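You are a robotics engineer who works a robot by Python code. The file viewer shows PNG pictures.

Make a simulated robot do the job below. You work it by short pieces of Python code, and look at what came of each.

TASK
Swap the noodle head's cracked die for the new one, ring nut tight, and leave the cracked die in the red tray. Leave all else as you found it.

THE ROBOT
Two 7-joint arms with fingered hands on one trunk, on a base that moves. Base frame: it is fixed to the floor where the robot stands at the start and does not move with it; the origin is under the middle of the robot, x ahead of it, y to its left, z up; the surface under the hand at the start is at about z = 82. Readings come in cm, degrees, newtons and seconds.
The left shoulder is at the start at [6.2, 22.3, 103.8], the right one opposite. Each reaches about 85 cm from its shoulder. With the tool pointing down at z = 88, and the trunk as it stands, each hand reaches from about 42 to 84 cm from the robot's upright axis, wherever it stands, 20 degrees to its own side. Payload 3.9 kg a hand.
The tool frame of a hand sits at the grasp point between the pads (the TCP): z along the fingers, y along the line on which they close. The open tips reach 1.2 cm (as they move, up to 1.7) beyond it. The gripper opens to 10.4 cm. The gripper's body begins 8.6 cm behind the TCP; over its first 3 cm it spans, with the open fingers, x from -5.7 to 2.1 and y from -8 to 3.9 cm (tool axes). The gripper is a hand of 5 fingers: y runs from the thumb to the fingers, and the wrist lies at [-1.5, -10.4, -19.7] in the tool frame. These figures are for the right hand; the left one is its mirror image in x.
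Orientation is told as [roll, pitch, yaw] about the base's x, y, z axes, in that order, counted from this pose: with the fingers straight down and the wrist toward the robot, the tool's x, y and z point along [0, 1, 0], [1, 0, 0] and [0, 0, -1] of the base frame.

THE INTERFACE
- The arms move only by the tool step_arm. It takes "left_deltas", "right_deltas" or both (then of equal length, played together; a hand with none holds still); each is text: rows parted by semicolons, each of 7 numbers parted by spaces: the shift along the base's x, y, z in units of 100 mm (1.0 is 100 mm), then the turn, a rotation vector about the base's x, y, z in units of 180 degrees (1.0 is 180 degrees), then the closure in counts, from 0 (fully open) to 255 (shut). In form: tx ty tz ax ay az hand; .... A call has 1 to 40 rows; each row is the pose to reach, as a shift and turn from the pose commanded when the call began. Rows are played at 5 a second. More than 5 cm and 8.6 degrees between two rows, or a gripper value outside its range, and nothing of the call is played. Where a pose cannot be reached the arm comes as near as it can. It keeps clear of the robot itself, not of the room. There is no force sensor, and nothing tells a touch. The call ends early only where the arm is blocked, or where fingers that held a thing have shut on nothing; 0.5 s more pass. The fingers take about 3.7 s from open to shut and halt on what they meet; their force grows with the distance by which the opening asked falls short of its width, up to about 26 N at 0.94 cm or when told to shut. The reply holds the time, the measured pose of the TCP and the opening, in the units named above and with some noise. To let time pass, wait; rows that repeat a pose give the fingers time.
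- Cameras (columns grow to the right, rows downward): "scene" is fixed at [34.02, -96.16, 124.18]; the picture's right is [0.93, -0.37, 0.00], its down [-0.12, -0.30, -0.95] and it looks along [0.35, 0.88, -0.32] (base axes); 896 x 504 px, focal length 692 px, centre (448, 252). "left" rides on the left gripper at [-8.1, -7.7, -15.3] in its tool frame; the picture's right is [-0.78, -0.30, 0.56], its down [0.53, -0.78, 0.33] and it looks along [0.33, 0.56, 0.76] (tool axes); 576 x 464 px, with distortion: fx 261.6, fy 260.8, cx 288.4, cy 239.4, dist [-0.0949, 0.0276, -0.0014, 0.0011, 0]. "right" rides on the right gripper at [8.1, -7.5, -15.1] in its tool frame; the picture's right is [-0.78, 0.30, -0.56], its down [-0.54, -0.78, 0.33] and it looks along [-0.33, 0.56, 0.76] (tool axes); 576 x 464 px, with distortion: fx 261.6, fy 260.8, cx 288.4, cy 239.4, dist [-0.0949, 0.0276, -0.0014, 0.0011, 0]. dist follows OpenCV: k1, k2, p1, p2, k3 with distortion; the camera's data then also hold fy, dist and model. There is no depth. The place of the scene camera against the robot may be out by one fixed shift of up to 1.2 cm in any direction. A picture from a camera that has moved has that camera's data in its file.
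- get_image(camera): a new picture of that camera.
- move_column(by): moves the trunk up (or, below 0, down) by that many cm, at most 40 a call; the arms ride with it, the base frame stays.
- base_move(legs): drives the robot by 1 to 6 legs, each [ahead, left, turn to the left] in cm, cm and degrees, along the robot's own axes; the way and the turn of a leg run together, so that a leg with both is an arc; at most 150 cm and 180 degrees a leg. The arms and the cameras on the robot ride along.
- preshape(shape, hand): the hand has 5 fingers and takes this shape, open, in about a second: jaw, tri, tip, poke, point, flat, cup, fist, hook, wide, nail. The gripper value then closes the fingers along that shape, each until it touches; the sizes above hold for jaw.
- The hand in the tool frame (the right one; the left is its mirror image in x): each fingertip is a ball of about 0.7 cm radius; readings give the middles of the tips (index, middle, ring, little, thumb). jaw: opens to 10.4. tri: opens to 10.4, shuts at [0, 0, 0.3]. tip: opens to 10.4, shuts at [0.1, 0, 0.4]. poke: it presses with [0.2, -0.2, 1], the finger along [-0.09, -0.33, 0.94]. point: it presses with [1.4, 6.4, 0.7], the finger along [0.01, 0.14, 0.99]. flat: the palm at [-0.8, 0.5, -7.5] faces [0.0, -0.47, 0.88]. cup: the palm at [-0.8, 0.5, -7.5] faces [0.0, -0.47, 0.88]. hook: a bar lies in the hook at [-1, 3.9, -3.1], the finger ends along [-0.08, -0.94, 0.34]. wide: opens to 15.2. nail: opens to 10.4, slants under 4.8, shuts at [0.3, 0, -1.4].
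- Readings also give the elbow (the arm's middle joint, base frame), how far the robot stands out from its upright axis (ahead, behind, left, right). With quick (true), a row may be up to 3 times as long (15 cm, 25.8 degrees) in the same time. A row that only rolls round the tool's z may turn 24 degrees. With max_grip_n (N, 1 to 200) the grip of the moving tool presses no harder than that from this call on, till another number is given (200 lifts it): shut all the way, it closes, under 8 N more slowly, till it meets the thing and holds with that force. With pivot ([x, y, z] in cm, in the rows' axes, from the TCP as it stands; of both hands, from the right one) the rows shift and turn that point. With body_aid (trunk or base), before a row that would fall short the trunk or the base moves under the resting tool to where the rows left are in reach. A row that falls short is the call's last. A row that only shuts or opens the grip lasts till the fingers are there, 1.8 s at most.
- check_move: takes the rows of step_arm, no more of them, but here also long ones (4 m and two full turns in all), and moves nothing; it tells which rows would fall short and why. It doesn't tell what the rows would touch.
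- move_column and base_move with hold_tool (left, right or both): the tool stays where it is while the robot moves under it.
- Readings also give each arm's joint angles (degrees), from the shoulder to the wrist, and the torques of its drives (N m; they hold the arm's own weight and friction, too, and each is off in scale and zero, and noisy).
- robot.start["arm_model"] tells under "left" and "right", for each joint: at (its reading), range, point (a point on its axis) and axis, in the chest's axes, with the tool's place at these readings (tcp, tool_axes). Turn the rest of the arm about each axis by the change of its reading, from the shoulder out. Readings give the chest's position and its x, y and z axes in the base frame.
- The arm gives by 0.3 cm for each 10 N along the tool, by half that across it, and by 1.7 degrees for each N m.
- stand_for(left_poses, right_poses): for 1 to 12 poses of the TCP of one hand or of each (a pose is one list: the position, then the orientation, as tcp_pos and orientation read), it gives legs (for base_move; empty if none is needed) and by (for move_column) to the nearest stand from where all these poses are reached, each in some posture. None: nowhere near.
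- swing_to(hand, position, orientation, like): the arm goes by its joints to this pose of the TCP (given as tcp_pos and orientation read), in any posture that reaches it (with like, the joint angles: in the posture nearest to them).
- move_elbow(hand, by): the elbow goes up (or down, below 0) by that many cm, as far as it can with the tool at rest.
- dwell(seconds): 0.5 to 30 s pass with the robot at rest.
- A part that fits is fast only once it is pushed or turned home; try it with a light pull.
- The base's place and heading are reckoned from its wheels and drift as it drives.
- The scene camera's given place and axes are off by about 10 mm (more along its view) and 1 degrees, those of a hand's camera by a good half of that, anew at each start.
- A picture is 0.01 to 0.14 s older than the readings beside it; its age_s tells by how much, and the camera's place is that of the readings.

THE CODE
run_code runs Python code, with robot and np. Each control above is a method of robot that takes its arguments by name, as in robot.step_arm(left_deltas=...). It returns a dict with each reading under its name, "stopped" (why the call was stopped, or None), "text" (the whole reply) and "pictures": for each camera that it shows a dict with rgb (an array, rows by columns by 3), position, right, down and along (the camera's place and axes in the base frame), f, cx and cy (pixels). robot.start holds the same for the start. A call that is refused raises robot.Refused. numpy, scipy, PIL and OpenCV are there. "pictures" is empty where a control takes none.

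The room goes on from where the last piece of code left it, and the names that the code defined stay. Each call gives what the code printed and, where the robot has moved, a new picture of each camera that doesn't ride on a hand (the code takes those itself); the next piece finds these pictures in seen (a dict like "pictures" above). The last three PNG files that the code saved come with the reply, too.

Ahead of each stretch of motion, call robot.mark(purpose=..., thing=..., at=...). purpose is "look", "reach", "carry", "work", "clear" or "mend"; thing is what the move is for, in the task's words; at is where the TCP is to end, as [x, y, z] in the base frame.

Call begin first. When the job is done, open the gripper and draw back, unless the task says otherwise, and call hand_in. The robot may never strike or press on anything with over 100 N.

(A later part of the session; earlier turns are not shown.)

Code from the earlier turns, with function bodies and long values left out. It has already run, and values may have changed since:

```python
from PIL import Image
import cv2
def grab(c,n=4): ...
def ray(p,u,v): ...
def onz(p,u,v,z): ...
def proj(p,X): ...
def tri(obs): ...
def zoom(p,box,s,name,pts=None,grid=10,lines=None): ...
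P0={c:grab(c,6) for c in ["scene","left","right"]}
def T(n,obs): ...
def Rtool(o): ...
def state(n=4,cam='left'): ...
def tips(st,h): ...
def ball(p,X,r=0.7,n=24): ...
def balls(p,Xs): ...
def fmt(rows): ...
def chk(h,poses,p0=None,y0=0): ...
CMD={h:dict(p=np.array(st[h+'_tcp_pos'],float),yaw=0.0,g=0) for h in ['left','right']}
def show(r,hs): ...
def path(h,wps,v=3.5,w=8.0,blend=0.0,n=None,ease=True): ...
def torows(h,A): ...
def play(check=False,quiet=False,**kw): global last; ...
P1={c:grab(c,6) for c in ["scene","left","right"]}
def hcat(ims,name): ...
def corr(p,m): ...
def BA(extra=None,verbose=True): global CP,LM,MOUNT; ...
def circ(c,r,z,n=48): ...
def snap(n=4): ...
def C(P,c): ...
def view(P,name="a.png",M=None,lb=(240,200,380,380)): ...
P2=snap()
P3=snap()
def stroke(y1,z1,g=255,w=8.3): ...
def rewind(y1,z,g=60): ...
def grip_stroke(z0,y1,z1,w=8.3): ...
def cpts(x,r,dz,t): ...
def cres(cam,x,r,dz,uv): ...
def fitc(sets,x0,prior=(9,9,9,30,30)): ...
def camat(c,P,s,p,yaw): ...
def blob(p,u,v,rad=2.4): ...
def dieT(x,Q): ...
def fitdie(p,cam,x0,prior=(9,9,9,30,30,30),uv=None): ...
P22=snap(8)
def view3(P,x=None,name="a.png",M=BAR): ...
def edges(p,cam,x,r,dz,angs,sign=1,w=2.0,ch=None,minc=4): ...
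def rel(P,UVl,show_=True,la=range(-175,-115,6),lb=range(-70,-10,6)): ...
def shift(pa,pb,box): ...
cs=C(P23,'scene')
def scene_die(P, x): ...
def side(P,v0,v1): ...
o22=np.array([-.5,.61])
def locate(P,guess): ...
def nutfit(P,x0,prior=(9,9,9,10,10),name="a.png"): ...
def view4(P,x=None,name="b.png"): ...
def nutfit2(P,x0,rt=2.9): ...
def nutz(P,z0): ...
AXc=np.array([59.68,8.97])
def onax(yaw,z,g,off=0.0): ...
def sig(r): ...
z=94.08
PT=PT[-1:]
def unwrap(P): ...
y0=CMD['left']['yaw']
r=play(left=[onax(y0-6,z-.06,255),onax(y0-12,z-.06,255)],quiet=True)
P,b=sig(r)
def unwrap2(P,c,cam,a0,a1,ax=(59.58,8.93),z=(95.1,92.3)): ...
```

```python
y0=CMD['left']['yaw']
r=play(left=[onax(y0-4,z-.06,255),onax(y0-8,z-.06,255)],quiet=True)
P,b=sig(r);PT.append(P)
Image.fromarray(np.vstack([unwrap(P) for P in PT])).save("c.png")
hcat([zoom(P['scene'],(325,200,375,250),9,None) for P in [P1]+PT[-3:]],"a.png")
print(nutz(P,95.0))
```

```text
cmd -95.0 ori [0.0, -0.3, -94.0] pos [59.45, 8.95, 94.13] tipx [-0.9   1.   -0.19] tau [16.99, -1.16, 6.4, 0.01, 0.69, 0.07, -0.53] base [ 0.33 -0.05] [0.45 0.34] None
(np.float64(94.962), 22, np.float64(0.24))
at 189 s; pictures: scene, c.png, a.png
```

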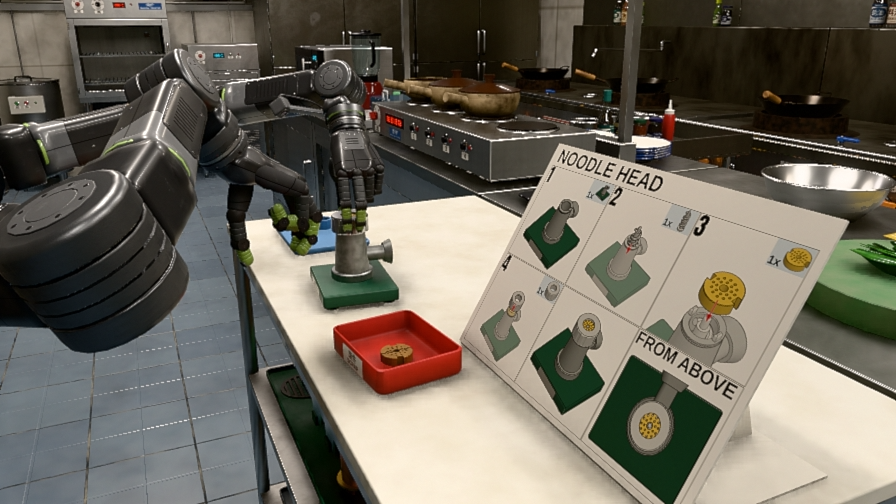

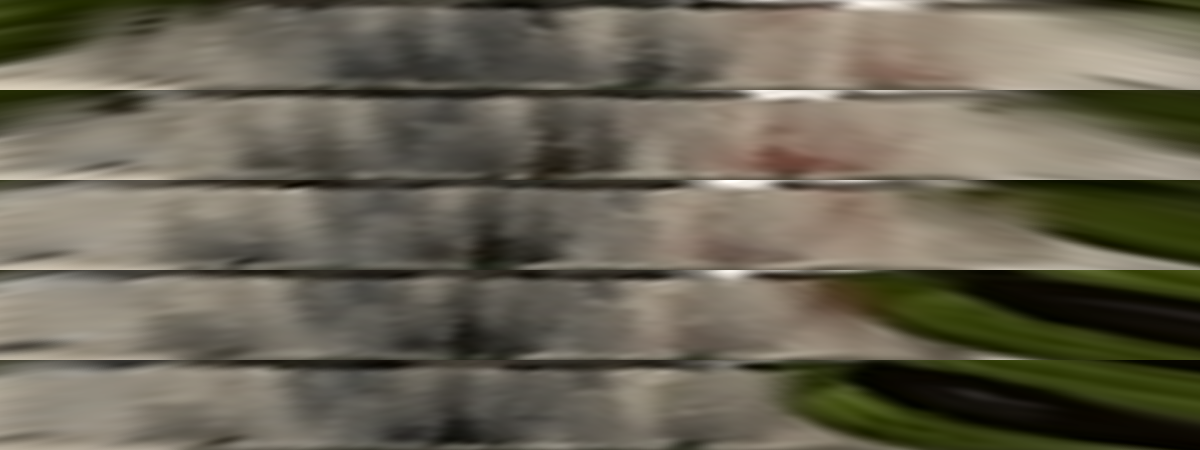

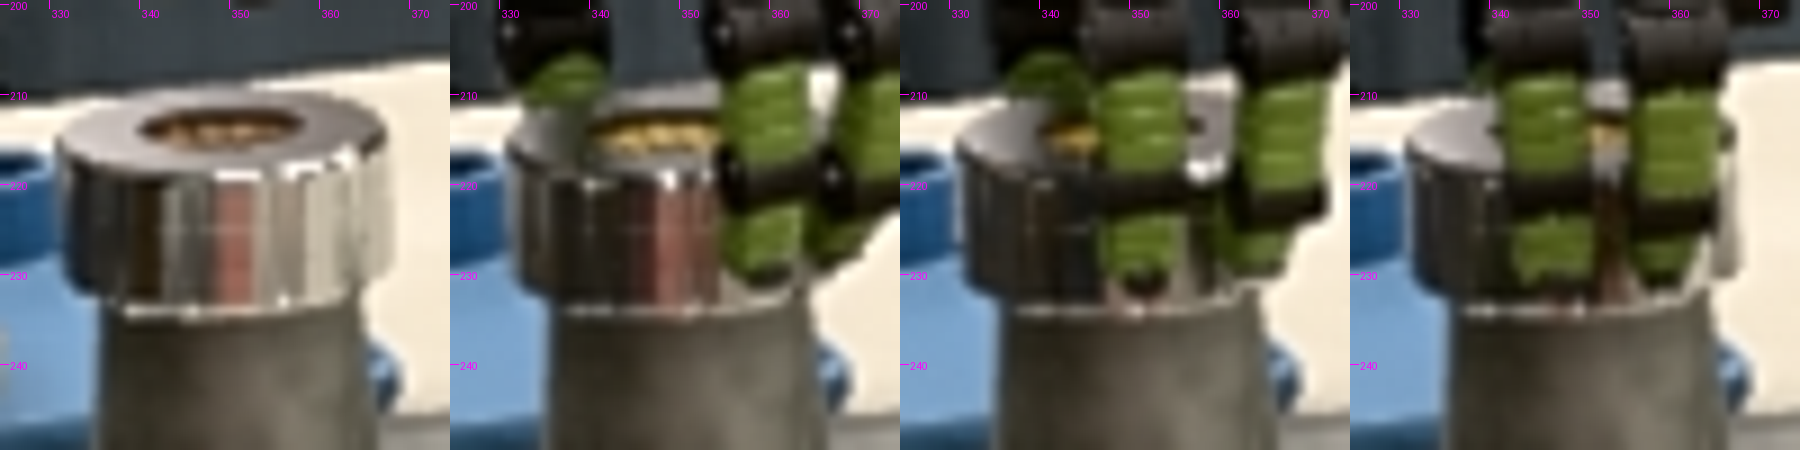

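```python
robot.mark(purpose="clear",thing="ring nut",at=[50,22,106])
first=onax(-95,z-.06,50);CMD['left']['g']=50
A=np.vstack([first,path('left',[[*AXc,101,-90,30],[50,22,106,-30,0]],v=2.8,w=7.5,blend=1.3)])
r=play(left=A)
PF=snap(8)
Image.fromarray(np.hstack([PF["left"]["rgb"],PF["right"]["rgb"]])).resize((1728,696),Image.LANCZOS).save("b.png")
hcat([zoom(P['scene'],(300,200,410,320),7,None) for P in (P1,PF)],"a.png")
Image.fromarray(np.vstack([unwrap(P) for P in PT[-2:]+[PF]])).save("c.png")
print(nutz(PF,95.0),shift(P0['scene'],PF['scene'],(312,262,402,310)),shift(P0['scene'],PF['scene'],(365,366,465,396)),shift(P0['scene'],PF['scene'],(560,200,760,400)))
```

```text
t 193.3 stopped: None
left pos [49.87, 21.94, 106.02] ori [-0.2, -0.2, -30.0] gap 10.04 | cmd [ 50.  22. 106.] -30.0 0
  tips [[-0.78, 5.75, 0.27], [0.77, 5.92, 0.41], [2.45, -0.67, -5.54], [3.67, -0.85, -6.17], [-0.03, -5.91, 0.23]]
  q [139.8, 57.5, -99.5, 103.9, 104.8, -72.4, 18.9] tau [10.23, -5.25, 6.45, -2.57, -0.21, 0.64, 0.02] elbow [21.28, 48.82, 115.88] chest [2.54, 0.03, 104.63]
(np.float64(95.011), 22, np.float64(0.29)) [-0.07 -0.02] [ 2.52 -0.63] [-0.  0.]
at 193 s; pictures: scene, b.png, a.png, c.png
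```

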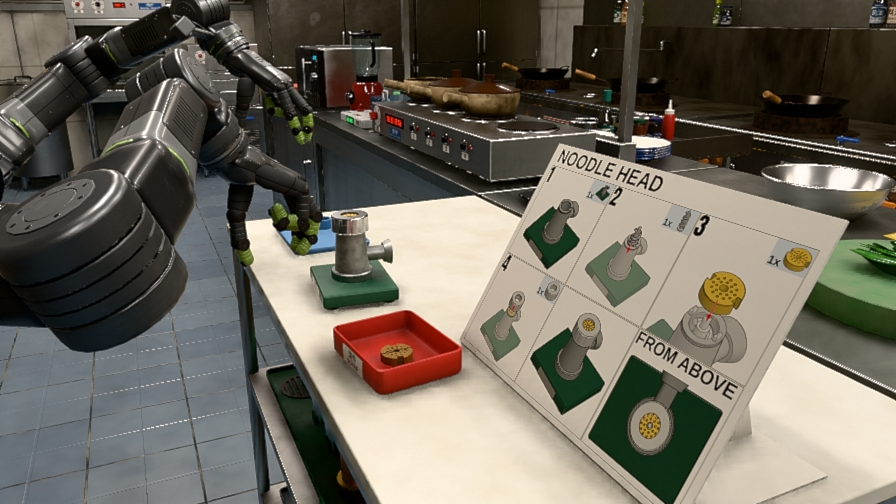

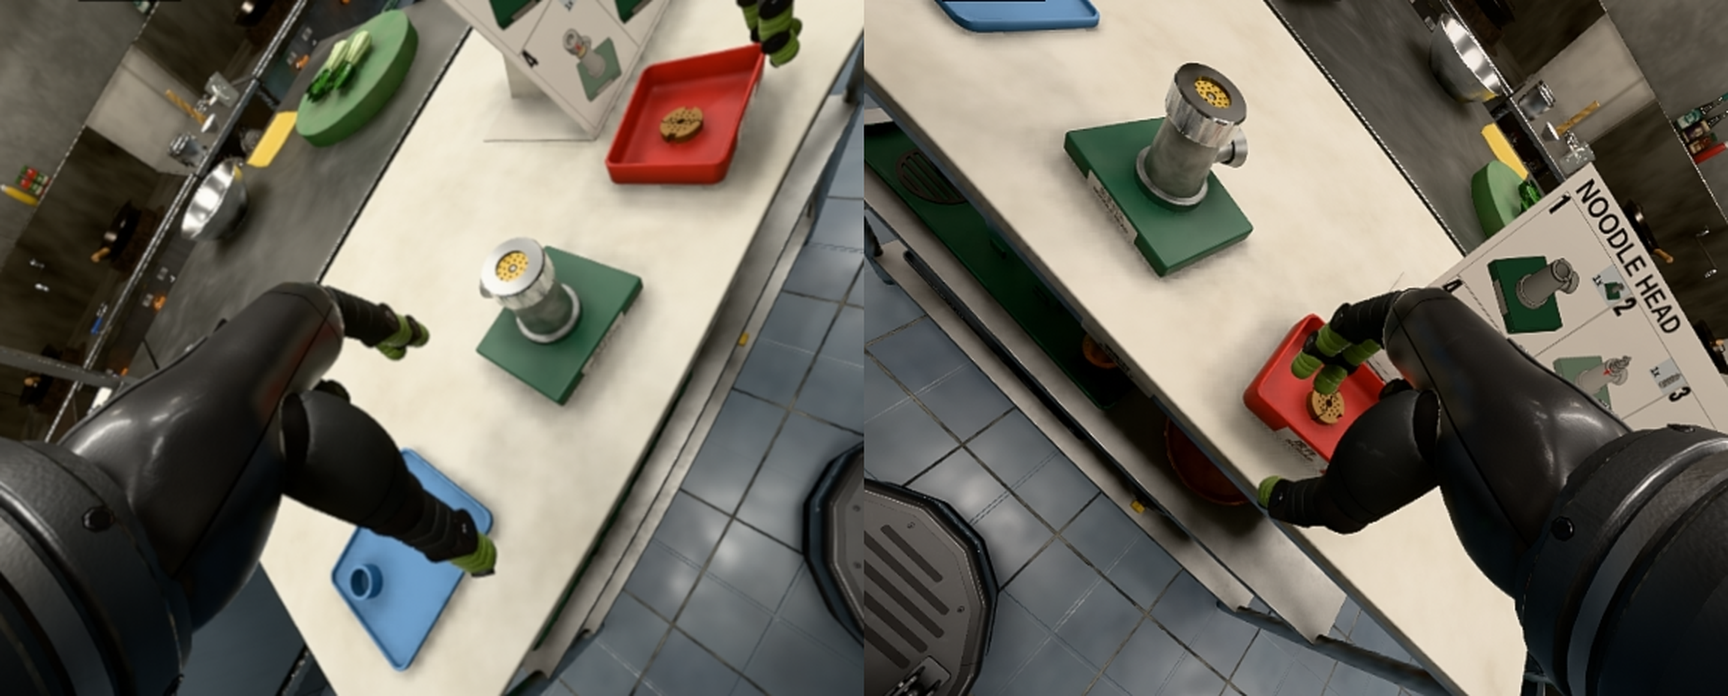

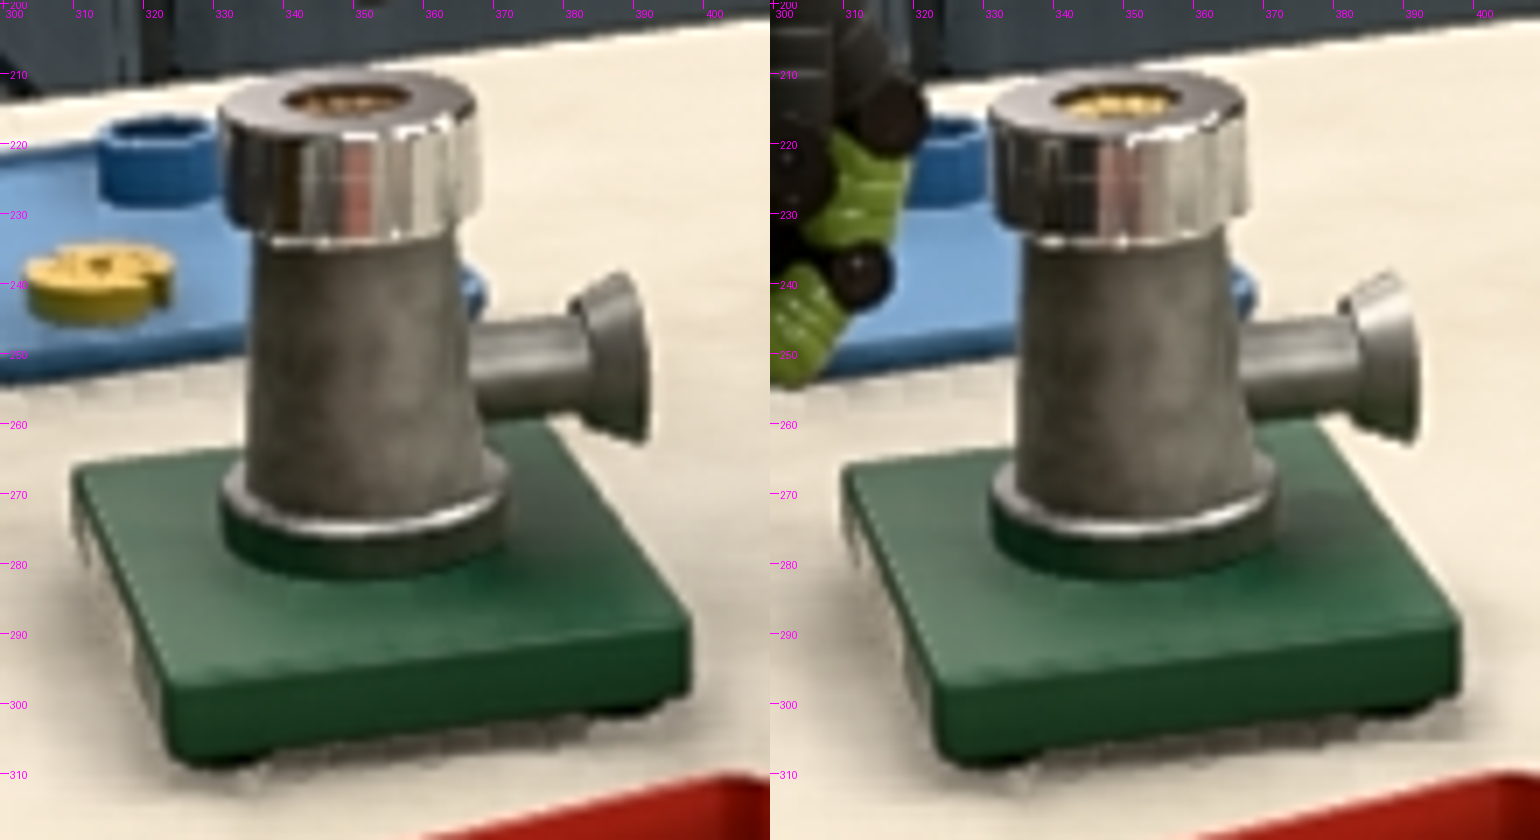

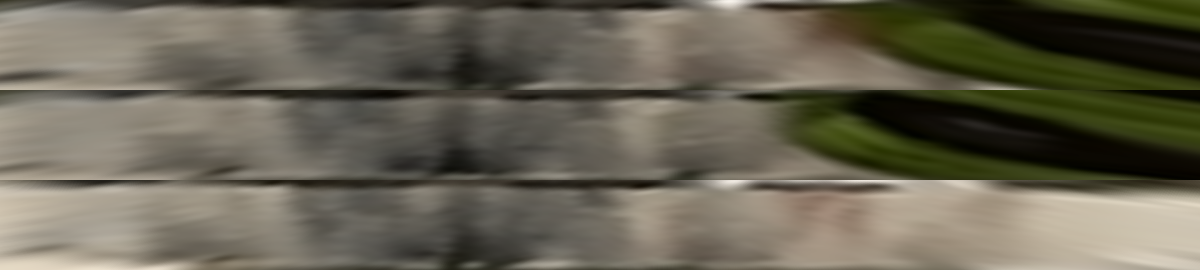

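Request:
hand_in()

```text
Handed in.
```

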